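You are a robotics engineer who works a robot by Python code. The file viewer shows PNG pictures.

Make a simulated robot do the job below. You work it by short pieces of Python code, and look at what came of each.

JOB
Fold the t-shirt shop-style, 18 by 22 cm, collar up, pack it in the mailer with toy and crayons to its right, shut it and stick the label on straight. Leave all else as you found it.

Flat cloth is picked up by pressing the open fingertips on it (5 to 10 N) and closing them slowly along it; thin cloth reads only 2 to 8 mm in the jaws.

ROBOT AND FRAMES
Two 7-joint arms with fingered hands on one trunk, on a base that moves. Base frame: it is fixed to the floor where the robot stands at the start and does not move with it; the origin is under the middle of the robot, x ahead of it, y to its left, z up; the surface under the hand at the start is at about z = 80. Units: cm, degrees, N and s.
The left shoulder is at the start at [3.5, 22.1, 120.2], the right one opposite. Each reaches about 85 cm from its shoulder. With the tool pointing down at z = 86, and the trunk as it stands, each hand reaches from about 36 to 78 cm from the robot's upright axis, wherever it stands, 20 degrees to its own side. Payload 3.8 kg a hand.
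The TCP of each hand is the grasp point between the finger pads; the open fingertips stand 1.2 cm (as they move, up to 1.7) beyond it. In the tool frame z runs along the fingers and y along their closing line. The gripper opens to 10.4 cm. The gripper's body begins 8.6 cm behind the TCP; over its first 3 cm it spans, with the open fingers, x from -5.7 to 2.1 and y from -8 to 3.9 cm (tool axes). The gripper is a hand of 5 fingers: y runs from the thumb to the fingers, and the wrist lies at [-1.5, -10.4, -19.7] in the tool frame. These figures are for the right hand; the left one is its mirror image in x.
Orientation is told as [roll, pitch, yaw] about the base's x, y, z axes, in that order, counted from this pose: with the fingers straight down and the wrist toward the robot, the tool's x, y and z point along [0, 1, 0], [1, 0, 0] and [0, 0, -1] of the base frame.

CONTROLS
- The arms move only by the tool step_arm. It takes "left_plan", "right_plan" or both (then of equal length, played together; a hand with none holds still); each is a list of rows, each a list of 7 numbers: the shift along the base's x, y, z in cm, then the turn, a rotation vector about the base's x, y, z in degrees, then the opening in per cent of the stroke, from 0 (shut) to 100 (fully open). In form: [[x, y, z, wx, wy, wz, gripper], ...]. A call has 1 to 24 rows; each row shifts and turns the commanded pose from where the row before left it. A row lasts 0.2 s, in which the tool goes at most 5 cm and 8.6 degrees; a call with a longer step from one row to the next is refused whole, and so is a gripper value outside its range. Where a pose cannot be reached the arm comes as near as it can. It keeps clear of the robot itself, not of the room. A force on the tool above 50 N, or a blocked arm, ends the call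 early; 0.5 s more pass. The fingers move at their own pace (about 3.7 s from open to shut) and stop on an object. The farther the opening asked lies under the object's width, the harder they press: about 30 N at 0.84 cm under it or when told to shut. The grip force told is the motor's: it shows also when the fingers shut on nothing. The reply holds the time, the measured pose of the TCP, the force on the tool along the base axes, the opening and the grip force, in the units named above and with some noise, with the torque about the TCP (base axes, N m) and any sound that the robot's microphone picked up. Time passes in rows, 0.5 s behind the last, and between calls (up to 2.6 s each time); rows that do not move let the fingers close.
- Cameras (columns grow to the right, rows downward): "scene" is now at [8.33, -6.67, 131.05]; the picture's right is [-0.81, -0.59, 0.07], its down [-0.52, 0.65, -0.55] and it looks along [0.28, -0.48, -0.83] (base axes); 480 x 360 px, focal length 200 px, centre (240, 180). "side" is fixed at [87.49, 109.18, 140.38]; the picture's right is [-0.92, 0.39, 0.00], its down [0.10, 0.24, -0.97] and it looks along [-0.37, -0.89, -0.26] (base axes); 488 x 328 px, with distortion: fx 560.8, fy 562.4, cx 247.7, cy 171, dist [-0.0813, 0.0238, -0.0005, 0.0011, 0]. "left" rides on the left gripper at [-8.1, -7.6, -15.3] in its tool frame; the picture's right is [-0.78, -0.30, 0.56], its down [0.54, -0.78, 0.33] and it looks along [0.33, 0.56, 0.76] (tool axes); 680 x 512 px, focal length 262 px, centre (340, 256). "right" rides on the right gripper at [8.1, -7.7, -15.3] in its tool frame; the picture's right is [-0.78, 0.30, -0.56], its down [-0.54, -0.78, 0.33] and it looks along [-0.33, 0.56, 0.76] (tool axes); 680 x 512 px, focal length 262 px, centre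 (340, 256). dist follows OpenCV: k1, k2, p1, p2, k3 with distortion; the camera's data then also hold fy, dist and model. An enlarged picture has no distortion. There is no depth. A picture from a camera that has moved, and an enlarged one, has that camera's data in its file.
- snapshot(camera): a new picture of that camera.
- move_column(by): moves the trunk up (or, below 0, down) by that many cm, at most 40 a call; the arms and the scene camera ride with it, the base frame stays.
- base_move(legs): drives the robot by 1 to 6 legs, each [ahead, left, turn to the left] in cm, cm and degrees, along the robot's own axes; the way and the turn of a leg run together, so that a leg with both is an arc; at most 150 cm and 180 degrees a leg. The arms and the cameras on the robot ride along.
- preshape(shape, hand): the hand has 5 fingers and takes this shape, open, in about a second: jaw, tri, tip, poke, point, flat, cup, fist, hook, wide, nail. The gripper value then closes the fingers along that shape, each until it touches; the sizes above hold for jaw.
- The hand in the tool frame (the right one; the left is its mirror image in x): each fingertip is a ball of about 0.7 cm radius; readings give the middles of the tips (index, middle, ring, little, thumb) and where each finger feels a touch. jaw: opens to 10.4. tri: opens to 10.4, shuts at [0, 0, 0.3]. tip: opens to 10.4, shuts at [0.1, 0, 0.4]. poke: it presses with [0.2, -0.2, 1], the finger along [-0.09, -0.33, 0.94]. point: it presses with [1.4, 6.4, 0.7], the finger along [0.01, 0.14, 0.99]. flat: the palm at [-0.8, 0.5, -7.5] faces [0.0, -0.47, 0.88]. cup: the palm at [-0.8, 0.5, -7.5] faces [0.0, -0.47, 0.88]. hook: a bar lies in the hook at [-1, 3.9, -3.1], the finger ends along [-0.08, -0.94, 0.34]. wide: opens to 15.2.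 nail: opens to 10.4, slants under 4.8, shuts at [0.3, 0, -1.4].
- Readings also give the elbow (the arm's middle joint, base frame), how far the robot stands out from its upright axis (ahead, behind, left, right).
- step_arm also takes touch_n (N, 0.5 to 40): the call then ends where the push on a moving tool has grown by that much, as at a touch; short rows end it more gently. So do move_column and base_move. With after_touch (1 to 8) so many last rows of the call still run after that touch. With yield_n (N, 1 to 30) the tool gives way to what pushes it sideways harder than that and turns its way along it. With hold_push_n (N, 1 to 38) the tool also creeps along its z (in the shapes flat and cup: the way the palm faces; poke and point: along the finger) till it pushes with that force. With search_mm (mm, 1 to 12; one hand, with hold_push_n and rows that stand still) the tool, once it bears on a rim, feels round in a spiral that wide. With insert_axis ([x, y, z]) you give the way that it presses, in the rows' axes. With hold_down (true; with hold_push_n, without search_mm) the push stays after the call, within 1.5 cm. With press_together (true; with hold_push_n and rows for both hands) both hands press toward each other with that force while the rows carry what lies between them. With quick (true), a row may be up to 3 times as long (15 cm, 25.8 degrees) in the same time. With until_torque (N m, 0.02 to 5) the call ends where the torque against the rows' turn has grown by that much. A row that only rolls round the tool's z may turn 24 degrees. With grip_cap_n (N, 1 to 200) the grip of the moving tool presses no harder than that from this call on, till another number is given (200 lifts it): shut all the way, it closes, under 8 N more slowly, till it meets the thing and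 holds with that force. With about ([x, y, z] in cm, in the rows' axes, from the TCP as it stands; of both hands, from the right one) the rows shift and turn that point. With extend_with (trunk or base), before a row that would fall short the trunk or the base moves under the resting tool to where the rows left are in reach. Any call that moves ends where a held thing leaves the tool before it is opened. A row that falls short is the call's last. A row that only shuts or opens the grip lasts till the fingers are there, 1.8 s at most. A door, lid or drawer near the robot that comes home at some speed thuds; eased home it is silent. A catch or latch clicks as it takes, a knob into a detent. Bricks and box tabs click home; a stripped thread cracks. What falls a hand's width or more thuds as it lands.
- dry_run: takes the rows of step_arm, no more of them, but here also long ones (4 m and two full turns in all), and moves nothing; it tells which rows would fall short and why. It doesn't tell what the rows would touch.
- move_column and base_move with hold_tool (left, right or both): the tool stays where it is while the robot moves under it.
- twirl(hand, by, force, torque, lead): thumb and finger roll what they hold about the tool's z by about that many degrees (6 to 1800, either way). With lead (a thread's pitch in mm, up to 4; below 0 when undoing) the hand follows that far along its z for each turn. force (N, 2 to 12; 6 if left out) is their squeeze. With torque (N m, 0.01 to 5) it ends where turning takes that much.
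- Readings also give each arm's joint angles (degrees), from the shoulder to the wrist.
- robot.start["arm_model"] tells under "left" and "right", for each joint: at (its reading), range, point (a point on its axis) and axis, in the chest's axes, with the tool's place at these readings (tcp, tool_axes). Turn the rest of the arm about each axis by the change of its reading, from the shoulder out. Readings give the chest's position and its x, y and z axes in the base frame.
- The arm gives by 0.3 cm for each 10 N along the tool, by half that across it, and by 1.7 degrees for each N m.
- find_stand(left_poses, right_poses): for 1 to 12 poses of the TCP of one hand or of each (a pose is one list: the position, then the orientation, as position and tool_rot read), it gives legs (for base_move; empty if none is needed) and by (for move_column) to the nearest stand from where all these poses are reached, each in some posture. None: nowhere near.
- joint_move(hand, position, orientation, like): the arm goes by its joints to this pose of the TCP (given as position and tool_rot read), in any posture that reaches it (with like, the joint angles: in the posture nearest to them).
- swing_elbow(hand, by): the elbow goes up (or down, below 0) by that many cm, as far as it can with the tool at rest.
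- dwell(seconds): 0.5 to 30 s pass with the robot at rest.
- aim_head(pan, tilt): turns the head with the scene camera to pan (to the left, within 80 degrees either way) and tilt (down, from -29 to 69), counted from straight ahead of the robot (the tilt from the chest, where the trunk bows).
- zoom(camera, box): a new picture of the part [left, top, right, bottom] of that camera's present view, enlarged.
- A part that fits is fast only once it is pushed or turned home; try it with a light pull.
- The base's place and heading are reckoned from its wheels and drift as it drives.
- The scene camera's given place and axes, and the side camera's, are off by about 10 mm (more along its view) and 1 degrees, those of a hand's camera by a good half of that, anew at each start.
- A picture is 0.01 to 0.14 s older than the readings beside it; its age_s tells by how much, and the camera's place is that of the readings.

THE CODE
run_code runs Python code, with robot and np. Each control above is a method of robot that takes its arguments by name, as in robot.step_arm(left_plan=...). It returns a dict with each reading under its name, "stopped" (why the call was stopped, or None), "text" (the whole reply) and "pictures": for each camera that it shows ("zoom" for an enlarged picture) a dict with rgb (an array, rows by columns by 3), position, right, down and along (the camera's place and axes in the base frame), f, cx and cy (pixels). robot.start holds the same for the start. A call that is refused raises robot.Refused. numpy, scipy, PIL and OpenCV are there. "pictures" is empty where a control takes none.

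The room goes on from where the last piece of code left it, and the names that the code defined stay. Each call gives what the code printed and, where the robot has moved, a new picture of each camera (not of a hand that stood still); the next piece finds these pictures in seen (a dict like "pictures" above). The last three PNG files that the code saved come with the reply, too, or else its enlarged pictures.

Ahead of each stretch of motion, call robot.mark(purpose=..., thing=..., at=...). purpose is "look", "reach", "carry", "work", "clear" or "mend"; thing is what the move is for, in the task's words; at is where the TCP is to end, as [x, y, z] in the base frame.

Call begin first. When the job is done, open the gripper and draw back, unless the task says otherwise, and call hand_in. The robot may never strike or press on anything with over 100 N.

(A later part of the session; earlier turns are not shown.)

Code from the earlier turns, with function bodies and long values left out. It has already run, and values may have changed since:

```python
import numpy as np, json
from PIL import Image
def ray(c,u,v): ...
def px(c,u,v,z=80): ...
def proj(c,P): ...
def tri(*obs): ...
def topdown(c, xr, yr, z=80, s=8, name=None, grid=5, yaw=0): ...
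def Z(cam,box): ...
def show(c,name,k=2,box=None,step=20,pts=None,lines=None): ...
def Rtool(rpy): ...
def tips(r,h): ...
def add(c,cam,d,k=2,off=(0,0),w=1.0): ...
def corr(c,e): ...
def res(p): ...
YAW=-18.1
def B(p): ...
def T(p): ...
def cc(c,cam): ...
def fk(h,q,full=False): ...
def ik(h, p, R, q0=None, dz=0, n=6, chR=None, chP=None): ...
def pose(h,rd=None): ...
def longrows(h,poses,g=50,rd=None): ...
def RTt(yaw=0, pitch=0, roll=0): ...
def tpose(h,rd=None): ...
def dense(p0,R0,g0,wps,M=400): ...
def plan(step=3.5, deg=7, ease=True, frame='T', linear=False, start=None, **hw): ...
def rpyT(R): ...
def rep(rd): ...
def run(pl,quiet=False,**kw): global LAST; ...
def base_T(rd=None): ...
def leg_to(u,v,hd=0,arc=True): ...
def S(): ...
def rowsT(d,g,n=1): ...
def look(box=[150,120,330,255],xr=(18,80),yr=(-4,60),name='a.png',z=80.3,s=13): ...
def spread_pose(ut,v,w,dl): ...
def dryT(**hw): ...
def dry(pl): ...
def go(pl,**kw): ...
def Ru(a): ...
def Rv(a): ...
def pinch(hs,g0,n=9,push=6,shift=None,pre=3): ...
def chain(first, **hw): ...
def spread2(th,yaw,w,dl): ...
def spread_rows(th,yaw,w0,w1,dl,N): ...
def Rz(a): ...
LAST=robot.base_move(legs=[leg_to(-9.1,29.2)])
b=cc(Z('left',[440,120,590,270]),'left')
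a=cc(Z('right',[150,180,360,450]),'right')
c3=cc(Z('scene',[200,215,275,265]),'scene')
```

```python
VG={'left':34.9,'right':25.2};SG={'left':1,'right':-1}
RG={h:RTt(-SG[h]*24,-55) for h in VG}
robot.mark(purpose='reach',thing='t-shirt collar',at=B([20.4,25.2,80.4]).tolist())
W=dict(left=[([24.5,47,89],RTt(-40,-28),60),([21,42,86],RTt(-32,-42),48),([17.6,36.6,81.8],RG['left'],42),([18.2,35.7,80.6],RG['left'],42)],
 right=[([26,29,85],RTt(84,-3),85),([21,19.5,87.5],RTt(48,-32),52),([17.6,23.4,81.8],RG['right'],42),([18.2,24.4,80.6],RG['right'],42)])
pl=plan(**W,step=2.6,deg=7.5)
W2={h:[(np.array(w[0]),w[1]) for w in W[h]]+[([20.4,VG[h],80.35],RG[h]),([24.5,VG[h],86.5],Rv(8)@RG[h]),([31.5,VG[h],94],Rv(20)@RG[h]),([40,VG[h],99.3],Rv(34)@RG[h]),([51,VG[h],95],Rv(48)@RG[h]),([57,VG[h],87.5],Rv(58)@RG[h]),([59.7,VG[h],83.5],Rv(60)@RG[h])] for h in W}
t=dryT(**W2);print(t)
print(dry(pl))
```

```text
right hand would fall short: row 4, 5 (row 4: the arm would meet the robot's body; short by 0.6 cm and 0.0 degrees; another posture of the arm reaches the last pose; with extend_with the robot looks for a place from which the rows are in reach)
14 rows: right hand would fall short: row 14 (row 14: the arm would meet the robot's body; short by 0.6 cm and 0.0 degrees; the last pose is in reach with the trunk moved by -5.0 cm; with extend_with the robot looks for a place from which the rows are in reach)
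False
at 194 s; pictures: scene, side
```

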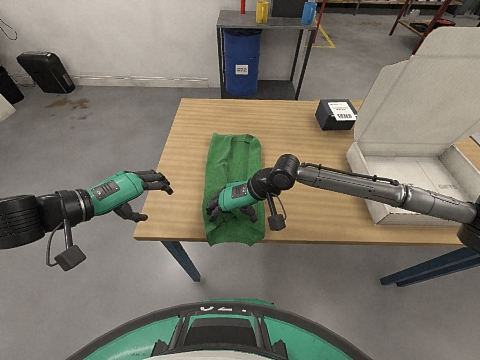

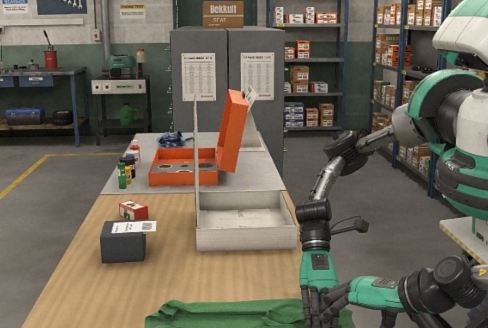

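```python
for yr,yl,pt in ((32,28,-55),(36,30,-52),(32,28,-48)):
    RG={'left':RTt(-yl,pt),'right':RTt(yr,pt)}
    W=dict(left=[([24.5,47,89],RTt(-40,-28),60),([21,42,86],RTt(-34,-42),48),([18,36.6,81.8],RG['left'],42),([18.6,35.7,80.6],RG['left'],42)],
     right=[([26,29,85],RTt(84,-3),85),([21,19.5,87.5],RTt(52,-32),52),([18,23.2,81.8],RG['right'],42),([18.6,24.2,80.6],RG['right'],42)])
    W2={h:[(np.array(w[0]),w[1]) for w in W[h]]+[([20.4,VG[h],80.35],RG[h]),([24.5,VG[h],86.5],Rv(8)@RG[h]),([31.5,VG[h],94],Rv(20)@RG[h]),([40,VG[h],99.3],Rv(34)@RG[h]),([51,VG[h],95],Rv(46)@RG[h]),([57,VG[h],87.5],Rv(-pt)@RG[h]),([59.7,VG[h],83.5],Rv(-pt+2)@RG[h])] for h in W}
    print(yr,yl,pt,dryT(**W2));dry(plan(**W,step=2.6,deg=7.5))
```

```text
32 28 -55 every row is in reach
13 rows: every row is in reach
36 30 -52 every row is in reach
13 rows: every row is in reach
32 28 -48 every row is in reach
13 rows: every row is in reach
at 198 s; pictures: scene, side
```

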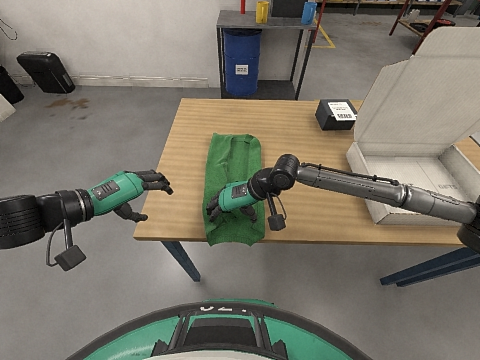

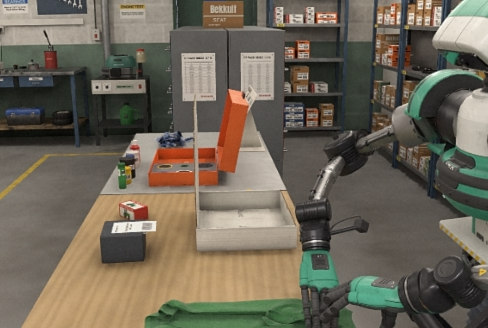

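```python
RG={'left':RTt(-28,-55),'right':RTt(32,-55)}
W=dict(left=[([24.5,47,89],RTt(-40,-28),60),([21,42,86],RTt(-34,-42),48),([18,36.6,81.8],RG['left'],42),([18.6,35.7,80.6],RG['left'],42)],
     right=[([26,29,85],RTt(84,-3),85),([21,19.5,87.5],RTt(52,-32),52),([18,23.2,81.8],RG['right'],42),([18.6,24.2,80.6],RG['right'],42)])
go(plan(**W,step=2.2,deg=6.5))
a=cc(Z('right',[230,220,450,385]),'right');b=cc(Z('left',[230,220,450,385]),'left')
Image.fromarray(np.hstack([b['rgb'],a['rgb']])).save('a.png')
c3=cc(Z('scene',[195,215,280,278]),'scene');show(c3,'b.png')
print(T(tips(LAST,'left')),T(tips(LAST,'right')))
```

```text
15 rows: every row is in reach
  left T [18.61 35.7  80.68] rpy [  0.2 -55.  -28. ] F [ 0.44 -0.07 -0.3 ] w 4.44 gf 0.1
  right T [18.61 24.17 80.42] rpy [  0.4 -55.1  31.9] F [-0.34  0.73  0.6 ] w 4.42 gf 0.0
  t 204.1 stopped None ["left joints allow a turn about the tool's z of: [90.0, -10.0]", "right joints allow a turn about the tool's z of: [0.0, -260.0]"]
[[20.09 34.26 82.83]
 [20.88 35.75 82.81]
 [21.37 37.34 83.03]
 [21.18 38.99 84.07]
 [17.31 36.41 78.04]] [[19.88 25.68 82.47]
 [20.86 24.3  82.57]
 [21.51 22.77 82.84]
 [21.54 21.13 83.72]
 [17.38 23.44 77.77]]
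at 204 s; pictures: scene, right, left, side, a.png, b.png
```

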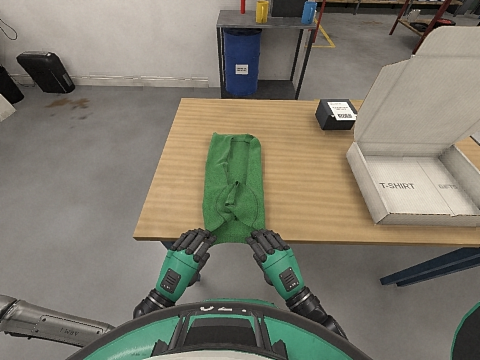

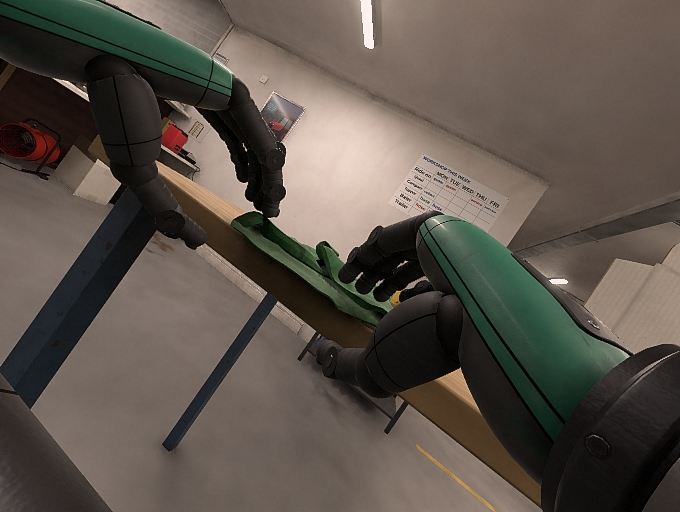

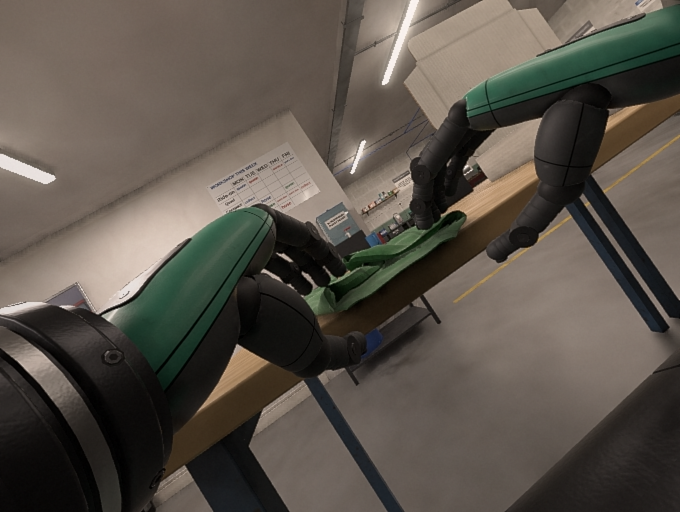

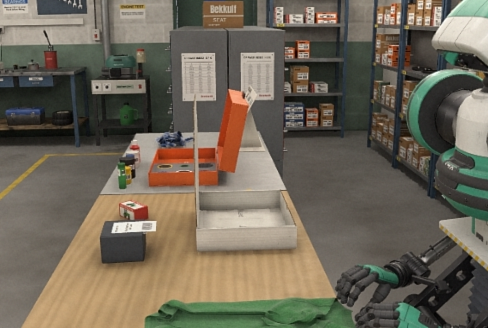

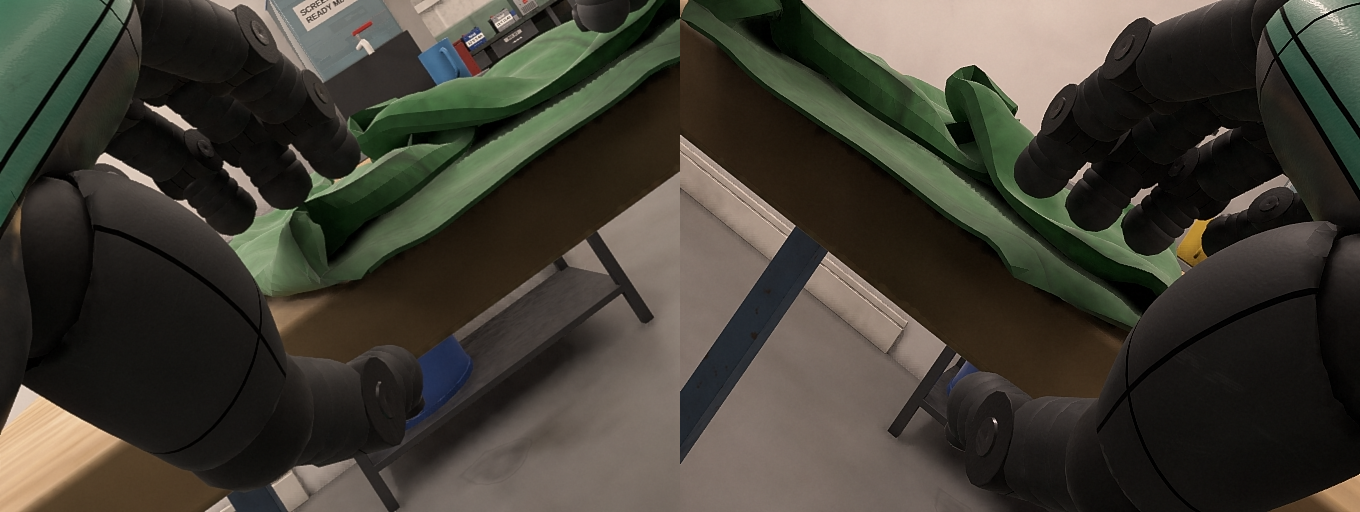

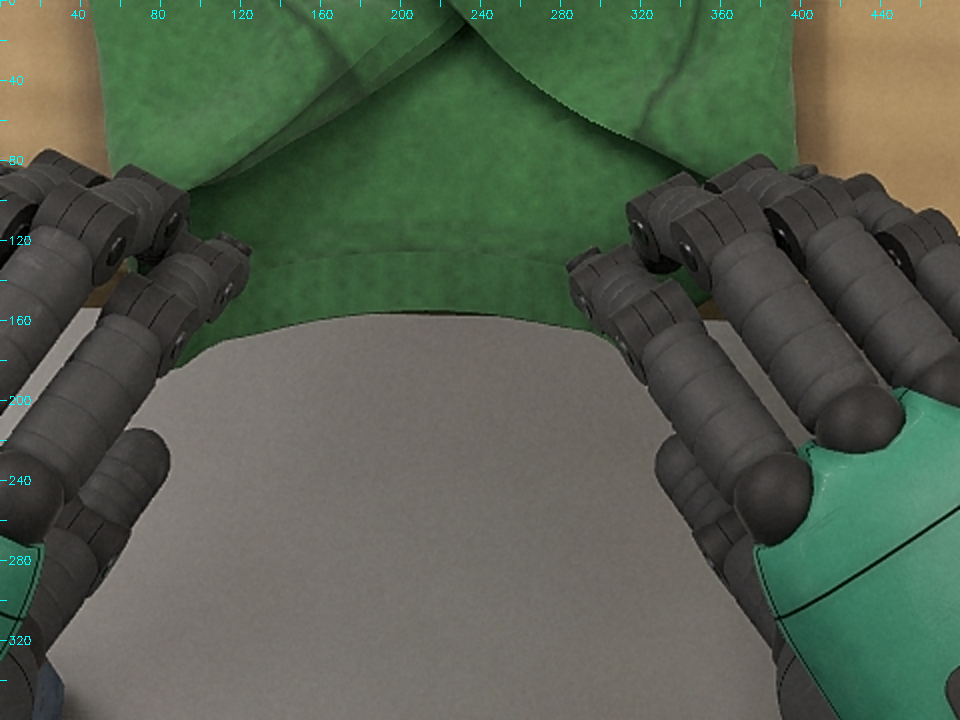

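```python
Ls=[B([[21.2,v,79.7] for v in (10,50)]),B([[21.2,v,76.7] for v in (10,50)])]
Pt=B([[19,35.3,80.1],[19.25,25,79.7]])
a=cc(Z('right',[170,160,450,370]),'right');b=cc(Z('left',[250,160,530,370]),'left')
show(a,'a.png',k=1.5,lines=Ls,pts=Pt);show(b,'b.png',k=1.5,lines=Ls,pts=Pt)
```

```text
at 204 s; pictures: a.png, b.png
```

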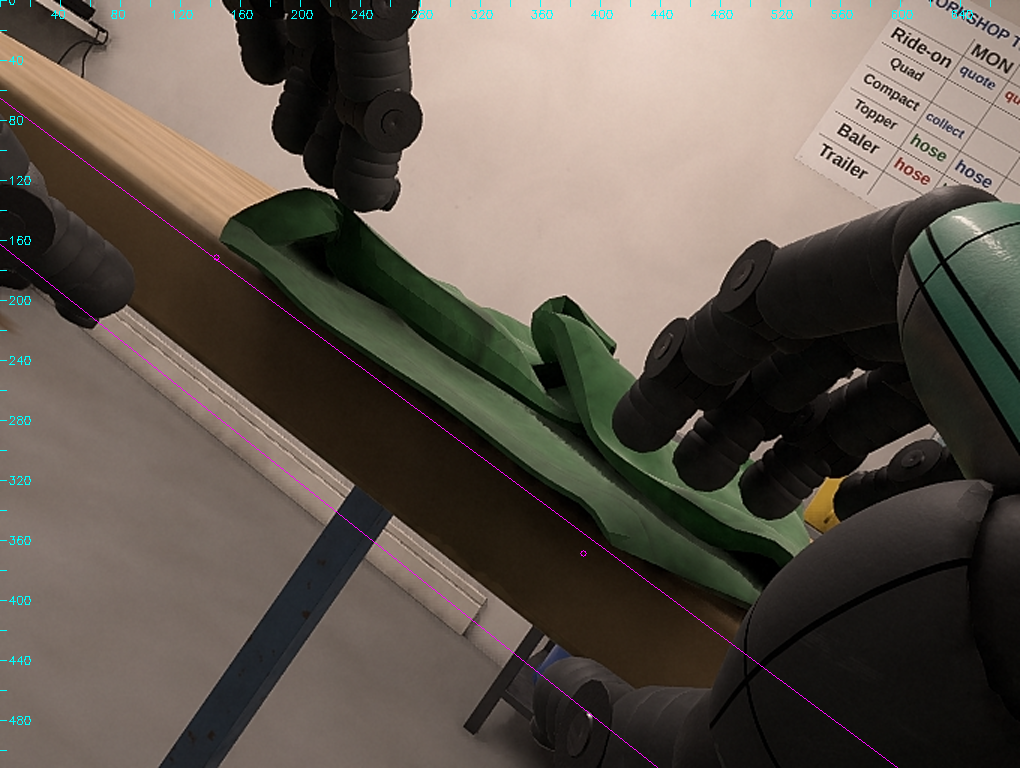

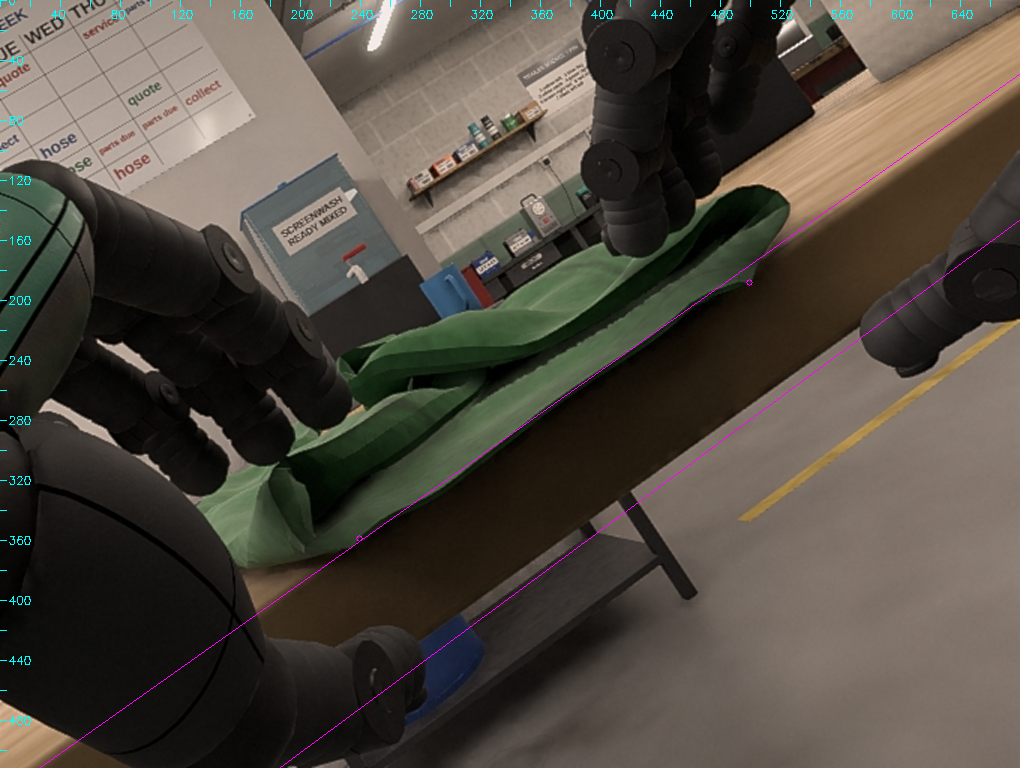

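```python
robot.mark(purpose='reach',thing='t-shirt collar',at=B([20.4,24.95,80.75]).tolist())
pl=plan(left=[([20.4,34.9,80.5],RG['left'],38)],right=[([20.4,24.95,80.75],RG['right'],38)],step=.7)
go(pl,touch_n=4)
assert not LAST['stopped']
rw=[[0,0,0,0,0,0,float(g)] for g in np.linspace(38,0,10)[1:]]+[[0]*7]
run(dict(left_plan=rw,right_plan=rw))
print(LAST['left_fingertips'],LAST['right_fingertips'])
a=cc(Z('right',[170,160,450,370]),'right');b=cc(Z('left',[250,160,530,370]),'left')
show(a,'a.png',k=1.5,step=0);show(b,'b.png',k=1.5,step=0)
```

```text
4 rows: every row is in reach
  left T [20.35 34.93 80.42] rpy [  0.1 -55.  -28. ] F [-0.44  0.38 -0.3 ] w 4.04 gf 0.0
  right T [20.35 24.95 80.71] rpy [  0.3 -55.   32. ] F [-0.25  0.76  0.4 ] w 4.09 gf 0.1
  t 205.4 stopped None ["left joints allow a turn about the tool's z of: [90.0, 0.0]", "right joints allow a turn about the tool's z of: [10.0, -260.0]"]
  left T [20.35 34.94 80.43] rpy [  0.1 -55.  -28. ] F [-0.19  0.57  0.1 ] w 0.66 gf 30.5
  right T [20.32 24.95 80.76] rpy [  0.3 -55.   32. ] F [-0.91  0.54  1.1 ] w 1.06 gf 13.3
  t 208.9 stopped None ['right_touch: [-, -, -, -, [-0.27, -0.15, 0.82]]', "left joints allow a turn about the tool's z of: [90.0, 0.0]", "right joints allow a turn about the tool's z of: [10.0, -260.0]"]
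[[-0.57, 1.11, 0.42], [1.06, 1.02, 0.32], [2.78, 0.7, 0.14], [4.34, 0.89, -1.18], [-0.03, 0.24, -0.19]] [[0.52, 1.1, 0.27], [-1.02, 1.01, 0.1], [-2.81, 0.8, -0.01], [-4.3, 0.93, -1.32], [0.12, -0.28, -0.15]]
at 209 s; pictures: scene, right, left, side, a.png, b.png
```

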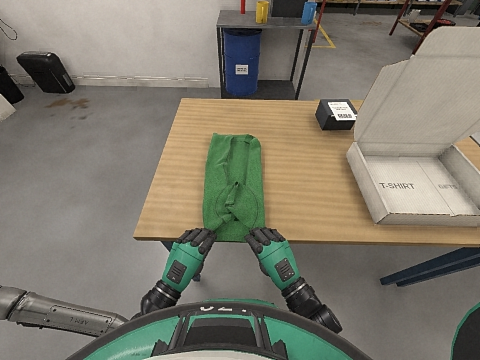

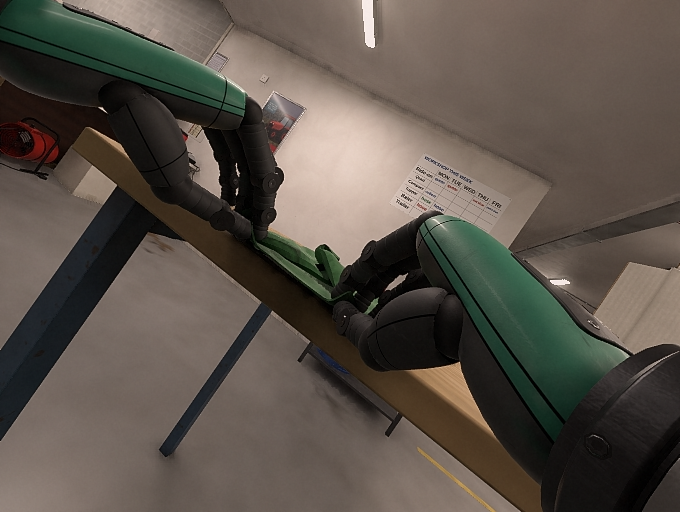

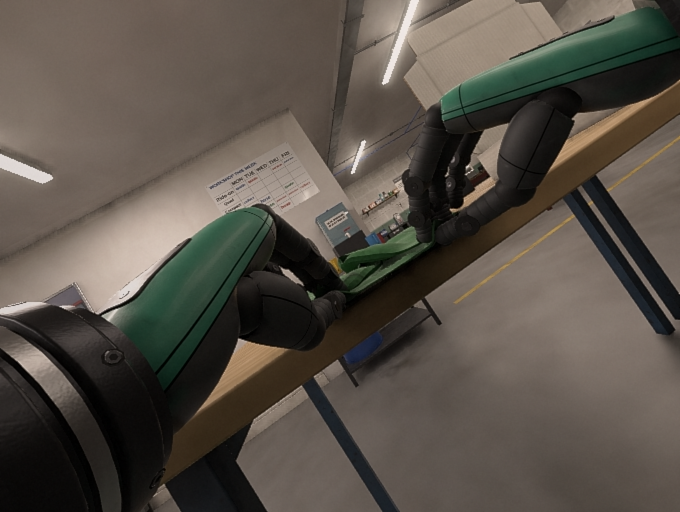

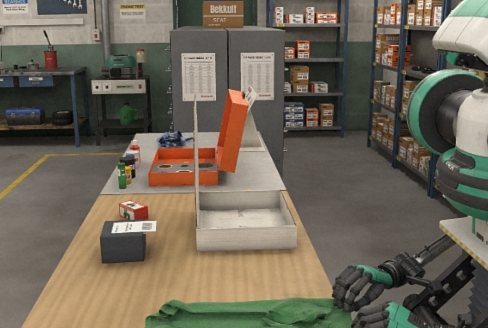

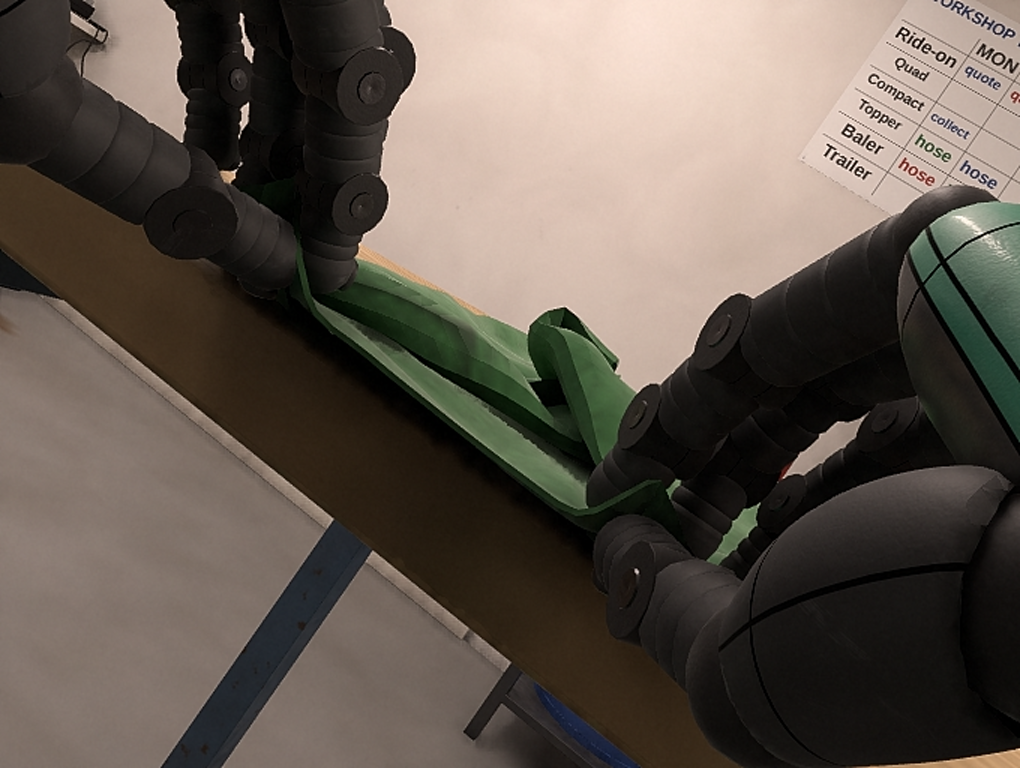

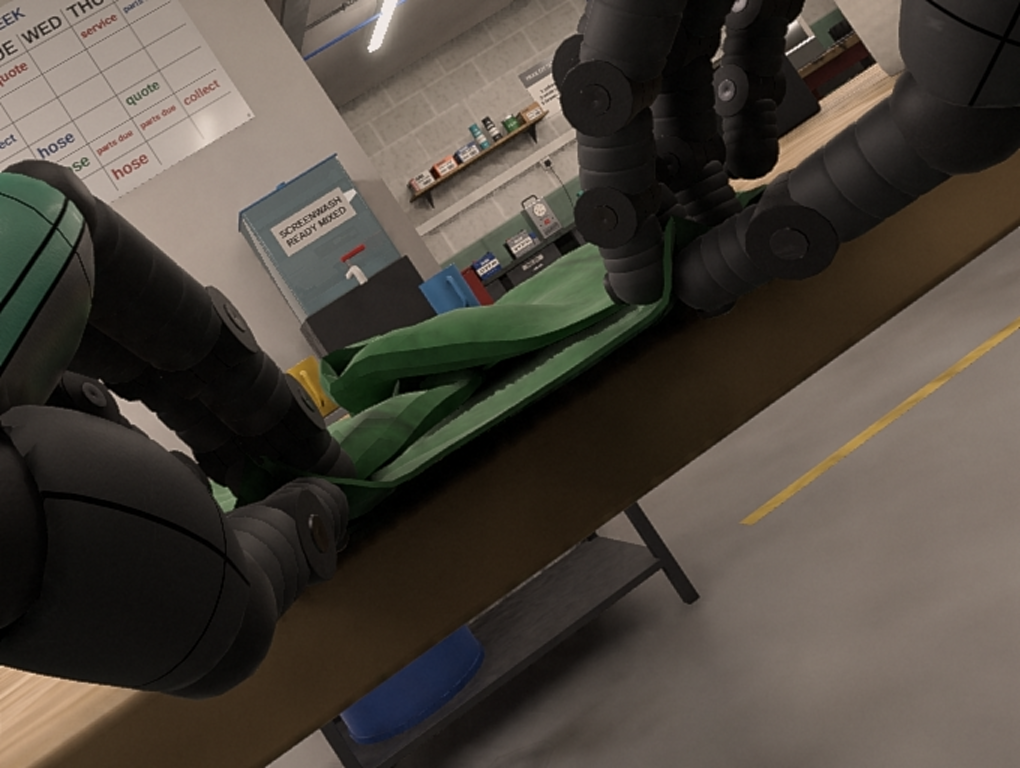

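```python
robot.mark(purpose='work',thing='t-shirt (fold in half)',at=B([40,25,99.3]).tolist())
VG={'left':34.9,'right':24.95}
f={h:rowsT([-.15,0,.25],0)+rowsT([-.05,0,.35],0)+rowsT([0,0,.3],0) for h in VG}
W={h:[([21.5,VG[h],83.3],Rv(3)@RG[h],0),([25,VG[h],88],Rv(10)@RG[h],0),([31.5,VG[h],94.3],Rv(20)@RG[h],0),([40,VG[h]-.2,99.3],Rv(33)@RG[h],0)] for h in VG}
go(chain(f,**W,step=1.9))
show(Z('scene',[170,105,310,210]),'a.png',step=0);show(Z('side',[130,190,330,328]),'b.png',step=0)
```

```text
19 rows: every row is in reach
  left T [40.04 34.67 99.26] rpy [-16.8 -24.4 -17.3] F [-0.25  0.13 -0.9 ] w 0.41 gf 30.0
  right T [40.   24.71 99.28] rpy [ 17.9 -24.8  20.1] F [-0.03 -0.22 -0.6 ] w 0.13 gf 29.9
  t 213.5 stopped None ["left joints allow a turn about the tool's z of: [340.0, -120.0]", "right joints allow a turn about the tool's z of: [80.0, -210.0]"]
at 214 s; pictures: scene, right, left, side, a.png, b.png
```

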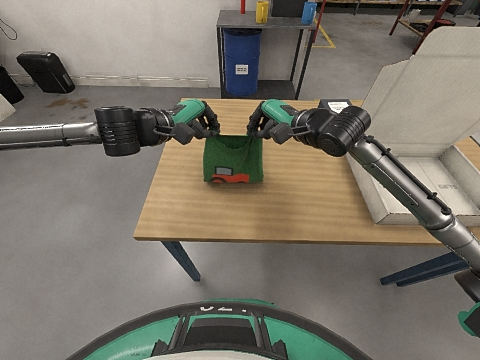

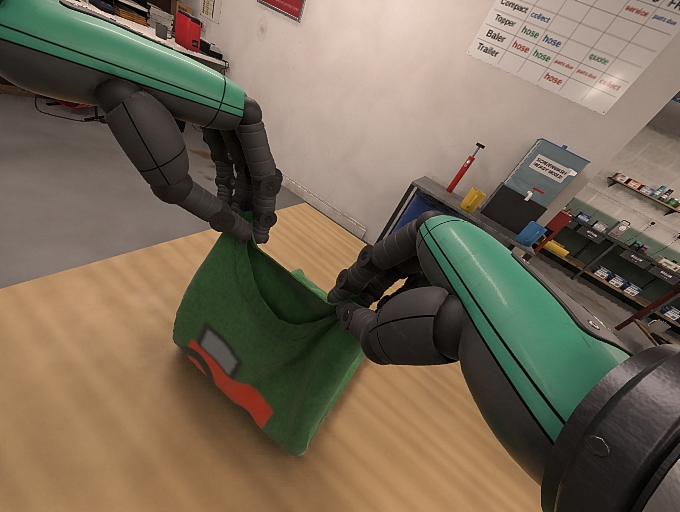

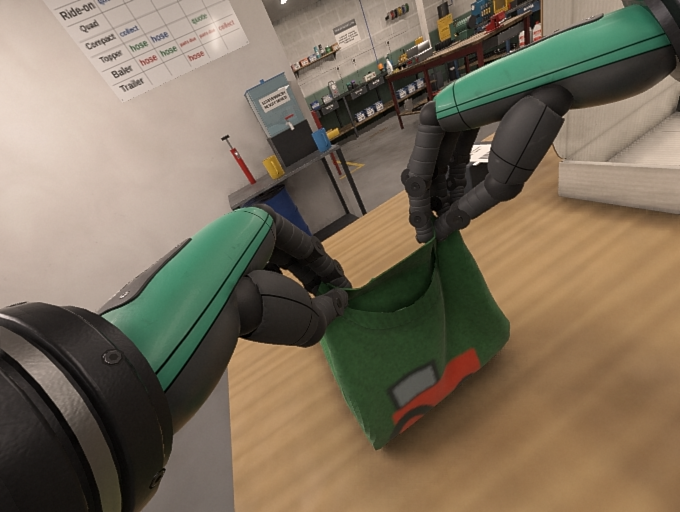

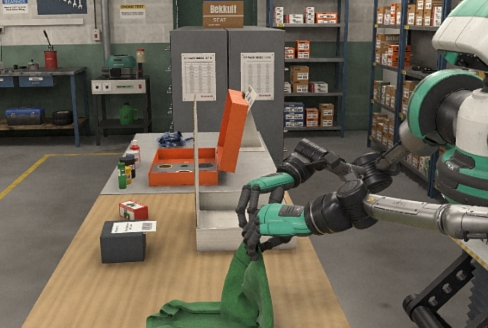

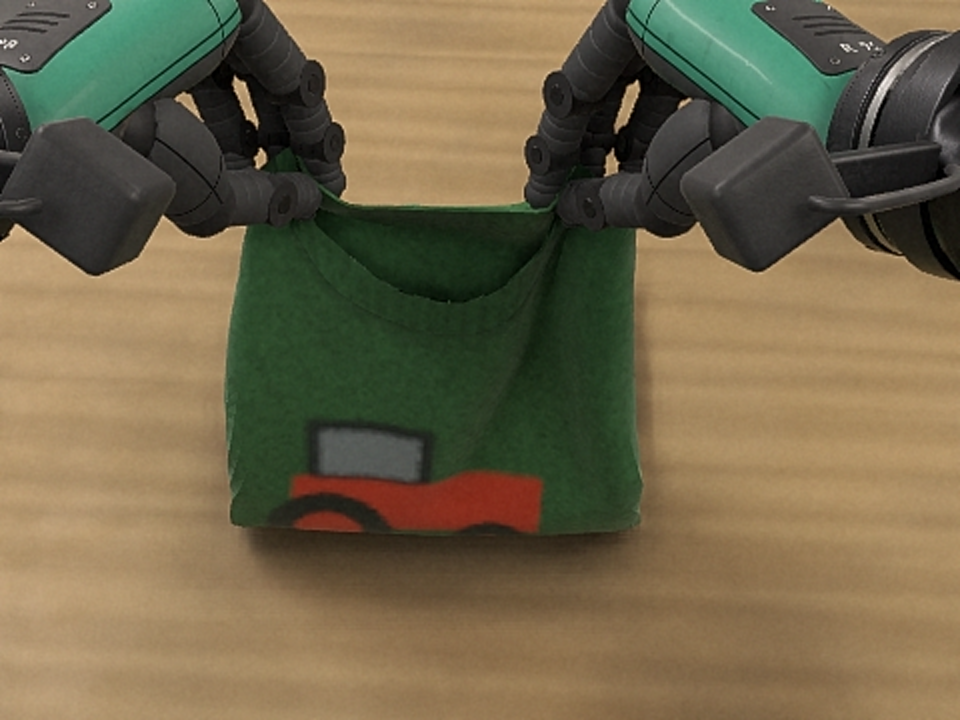

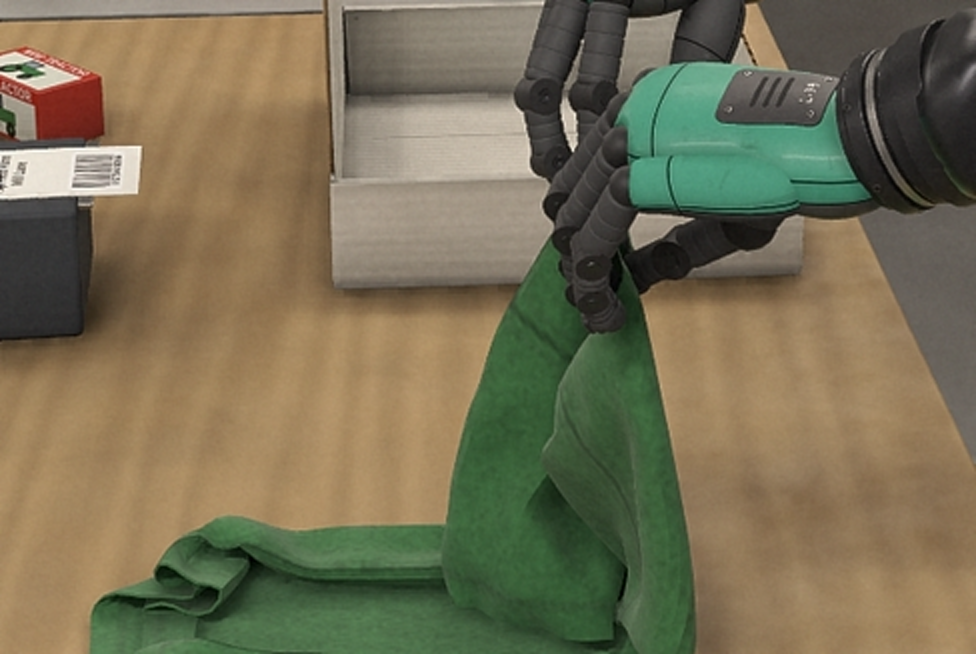

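```python
robot.mark(purpose='work',thing='t-shirt (fold in half)',at=B([58.8,24.6,84]).tolist())
W={h:[([46,VG[h]-.3,98],Rv(41)@RG[h],0),([52,VG[h]-.35,93.8],Rv(49)@RG[h],0),([56.3,VG[h]-.4,88.3],Rv(55)@RG[h],0),([58.6,VG[h]-.4,84.2],Rv(57)@RG[h],0)] for h in VG}
go(plan(**W,step=1.8))
c=cc(Z('scene',[180,115,290,198]),'scene');show(c,'raw.png',step=0);topdown(c,(32,70),(12,48),z=81,yaw=YAW,s=22,grid=2,name='a.png')
show(Z('side',[130,250,260,328]),'b.png',step=0)
```

```text
15 rows: every row is in reach
  left T [58.58 34.52 84.27] rpy [-22.9  -1.3 -15.7] F [ 0.13  0.25 -0.7 ] w 0.41 gf 30.6
  right T [58.6  24.57 84.21] rpy [26.6 -2.2 17.6] F [-0.35 -0.22  0.  ] w 0.11 gf 29.9
  t 217.3 stopped None ["left joints allow a turn about the tool's z of: [20.0, 0.0]", "right joints allow a turn about the tool's z of: [60.0, -10.0]"]
at 217 s; pictures: scene, right, left, side, raw.png, a.png, b.png
```

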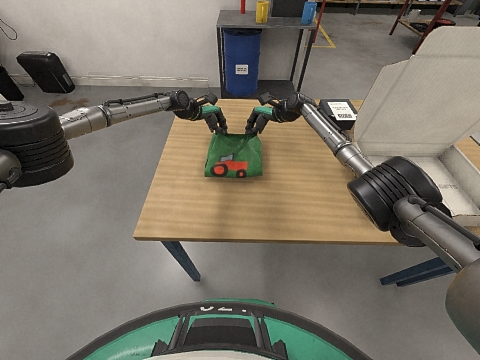

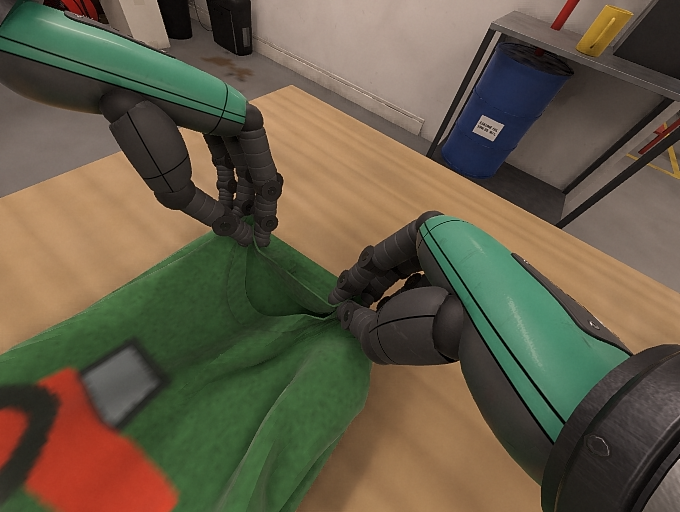

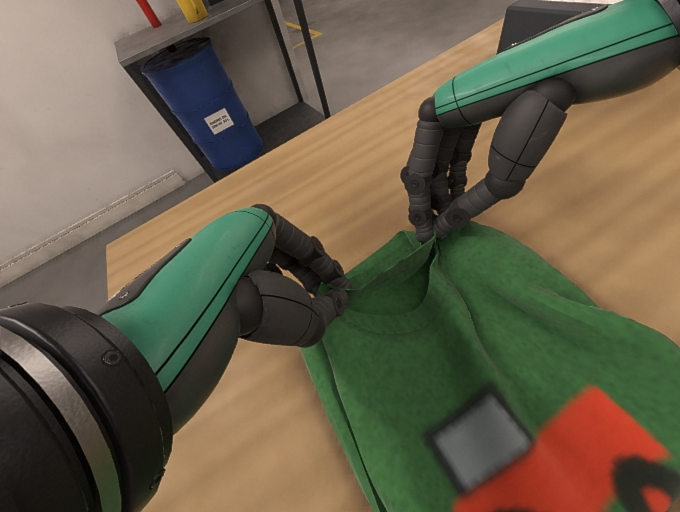

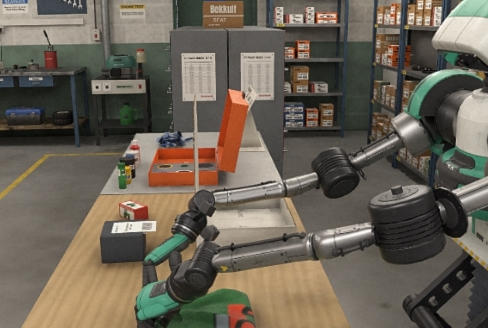

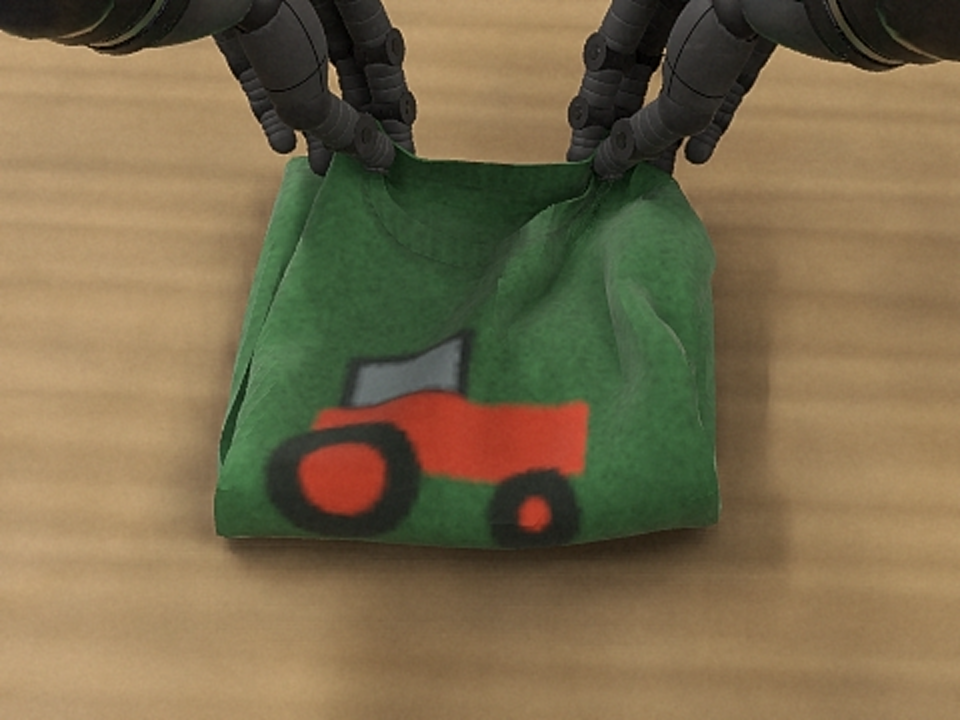

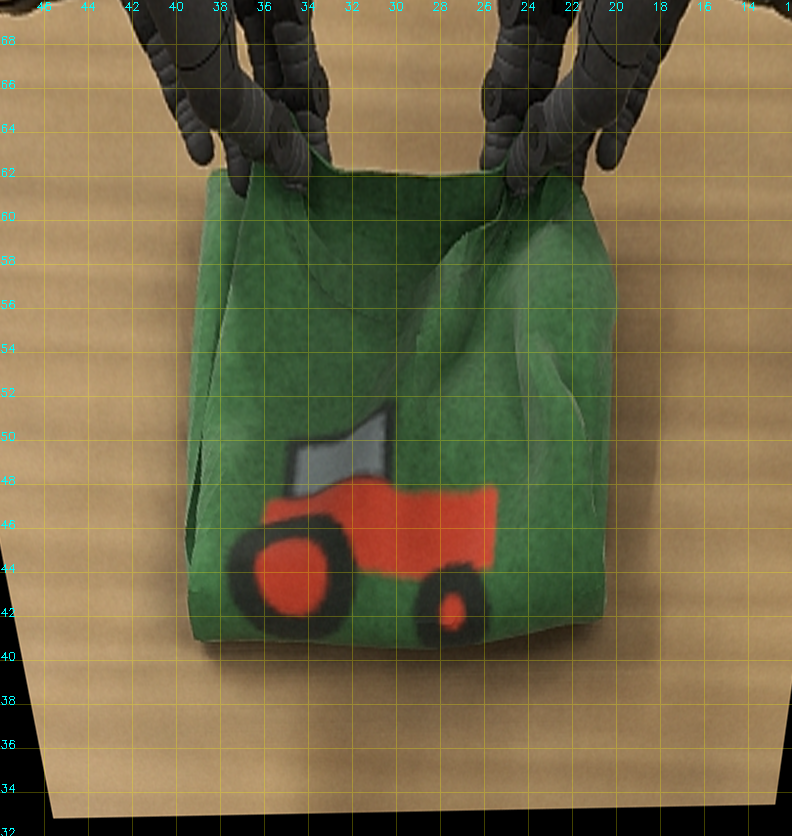

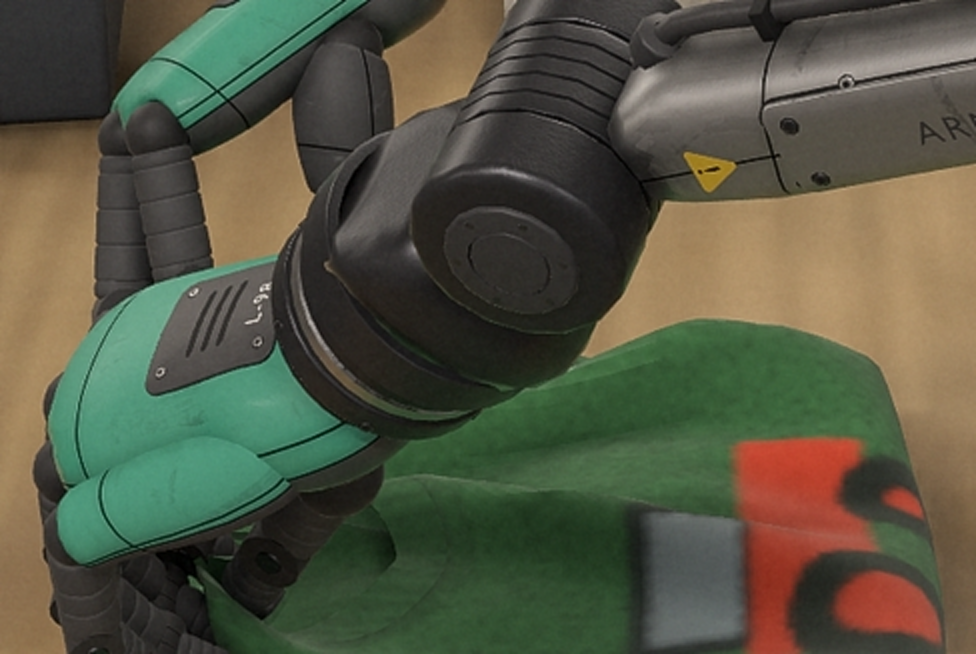

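```python
import inspect
print(tpose('left'),tpose('right'))
print(base_T())
a=robot.snapshot(camera='scene'); b=robot.snapshot(camera='side')
from PIL import Image
Image.fromarray(a['pictures']['scene']['rgb']).resize((960,720)).save('a.png')
Image.fromarray(b['pictures']['side']['rgb']).resize((976,656)).save('b.png')
```

```text
(array([58.58, 34.52, 84.27]), array([[ 0.26,  0.96, -0.09],
       [ 0.88, -0.27, -0.38],
       [-0.39,  0.02, -0.92]])) (array([58.6 , 24.57, 84.21]), array([[-0.29,  0.95, -0.1 ],
       [ 0.85,  0.3 ,  0.44],
       [ 0.45,  0.04, -0.89]]))
[-9.3  29.39  0.4 ]
at 217 s; pictures: a.png, b.png
```

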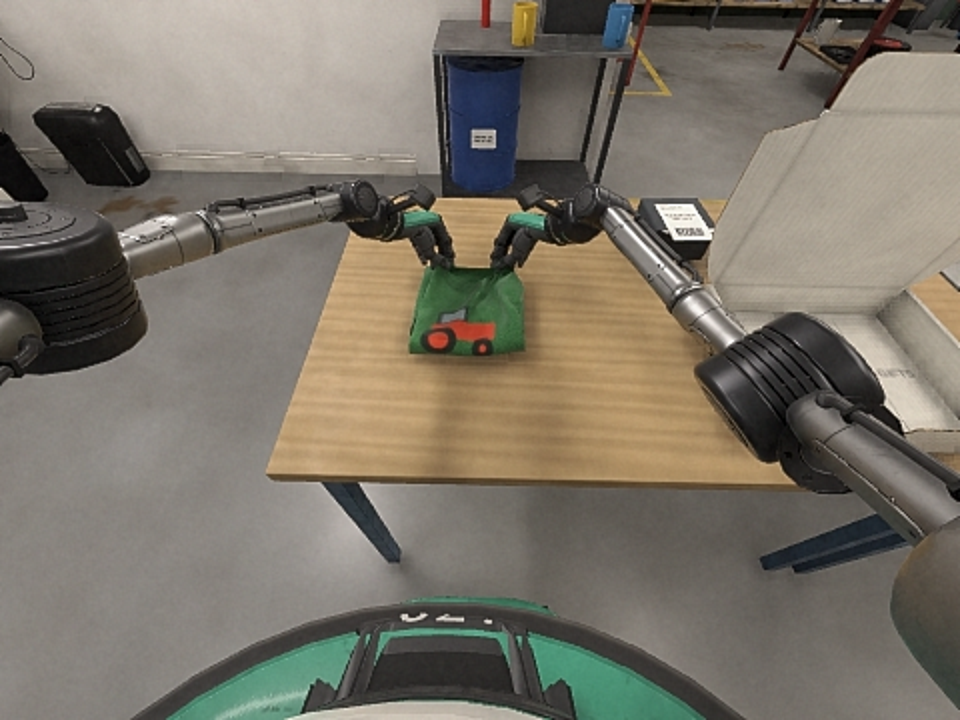

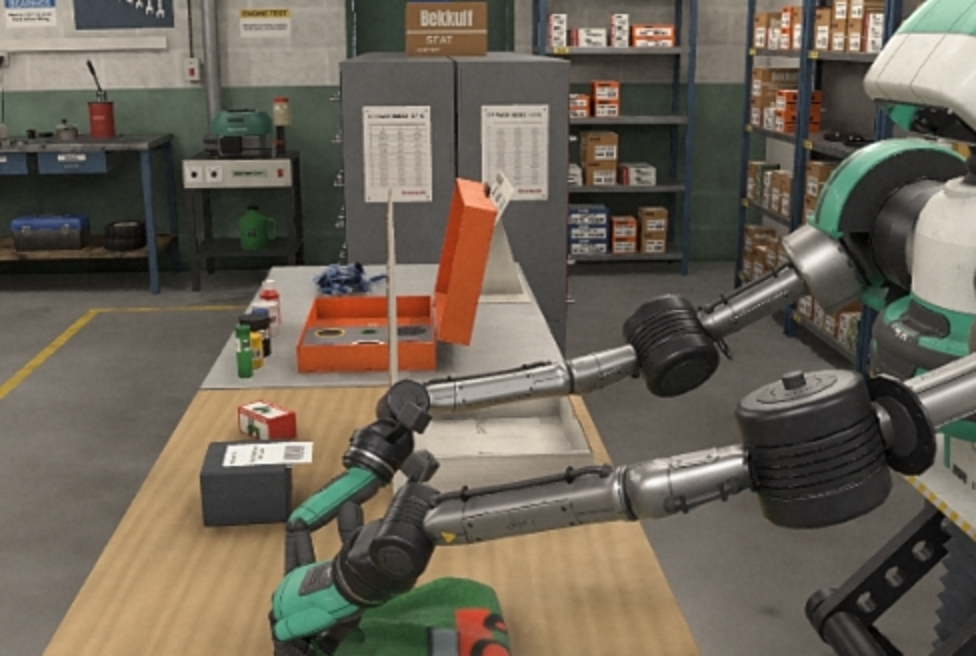

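```python
c=Z('scene',[190,105,290,190]); show(c,'a.png',k=2)
l=robot.snapshot(camera='left')['pictures']['left']; r=robot.snapshot(camera='right')['pictures']['right']
Image.fromarray(np.hstack([l['rgb'],r['rgb']])).save('b.png')
c2=Z('side',[120,228,280,328]); show(c2,'c.png',k=2)
print(LAST['text'] if 'text' in LAST else LAST.keys())
print(T(np.array(tips(LAST,'left'))) , T(np.array(tips(LAST,'right'))))
```

```text
t: 217.3
left_position: [66.41, 14.61, 84.27]
left_tool_rot: [-22.9, -1.3, -33.8]
left_ft_force: [0.2, 0.2, -0.7]
left_torque: [-0.1, 0.0, -0.01]
left_grip_width: 0.41
left_grip_force: 30.6
left_shape: jaw
left_fingertips: [[-0.47, 1.27, 0.37], [1.26, 0.99, 0.33], [2.79, 0.52, 0.06], [4.34, 0.66, -1.2], [0.0, 0.41, -0.06]]
left_joint angles: [80.6, 19.0, -99.1, 45.7, 110.5, -29.5, 5.2]
left_elbow: [38.81, 48.3, 112.48]
right_position: [63.33, 5.15, 84.21]
right_tool_rot: [26.6, -2.2, -0.5]
right_ft_force: [-0.4, -0.1, 0.0]
right_torque: [0.03, -0.03, 0.02]
right_grip_width: 0.11
right_grip_force: 29.9
right_shape: jaw
right_fingertips: [[0.69, 0.7, 0.37], [-1.13, 1.01, 0.46], [-2.81, 0.16, -0.01], [-4.22, 0.42, -1.23], [-0.27, 0.13, -0.07]]
right_joint angles: [59.5, 9.8, -39.3, 41.4, 65.6, -48.7, -4.3]
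right_elbow: [19.6, -2.3, 105.0]
left joints allow a turn about the tool's z of: [20.0, 0.0]
right joints allow a turn about the tool's z of: [60.0, -10.0]
trunk travel left (down, up): [-27.6, 18.1]
robot x, y, heading: [0.29, 30.83, -17.7]
stands out: [74.0, 39.0, 36.0, 34.0]
chest position: [-0.13, 30.65, 120.39]
chest axes: [[0.9472, -0.3086, -0.0876], [0.3098, 0.9508, 0.0], [0.0833, -0.0272, 0.9962]]
head pan, tilt: [-0.1, 48.0]
[[59.65 33.62 84.14]
 [59.83 35.24 83.5 ]
 [59.8  36.82 83.14]
 [60.44 38.64 83.7 ]
 [58.98 34.43 84.33]] [[59.03 25.53 84.22]
 [59.83 24.12 83.33]
 [59.56 22.23 82.97]
 [60.33 20.58 83.44]
 [58.8  24.35 84.16]]
at 217 s; pictures: a.png, b.png, c.png
```

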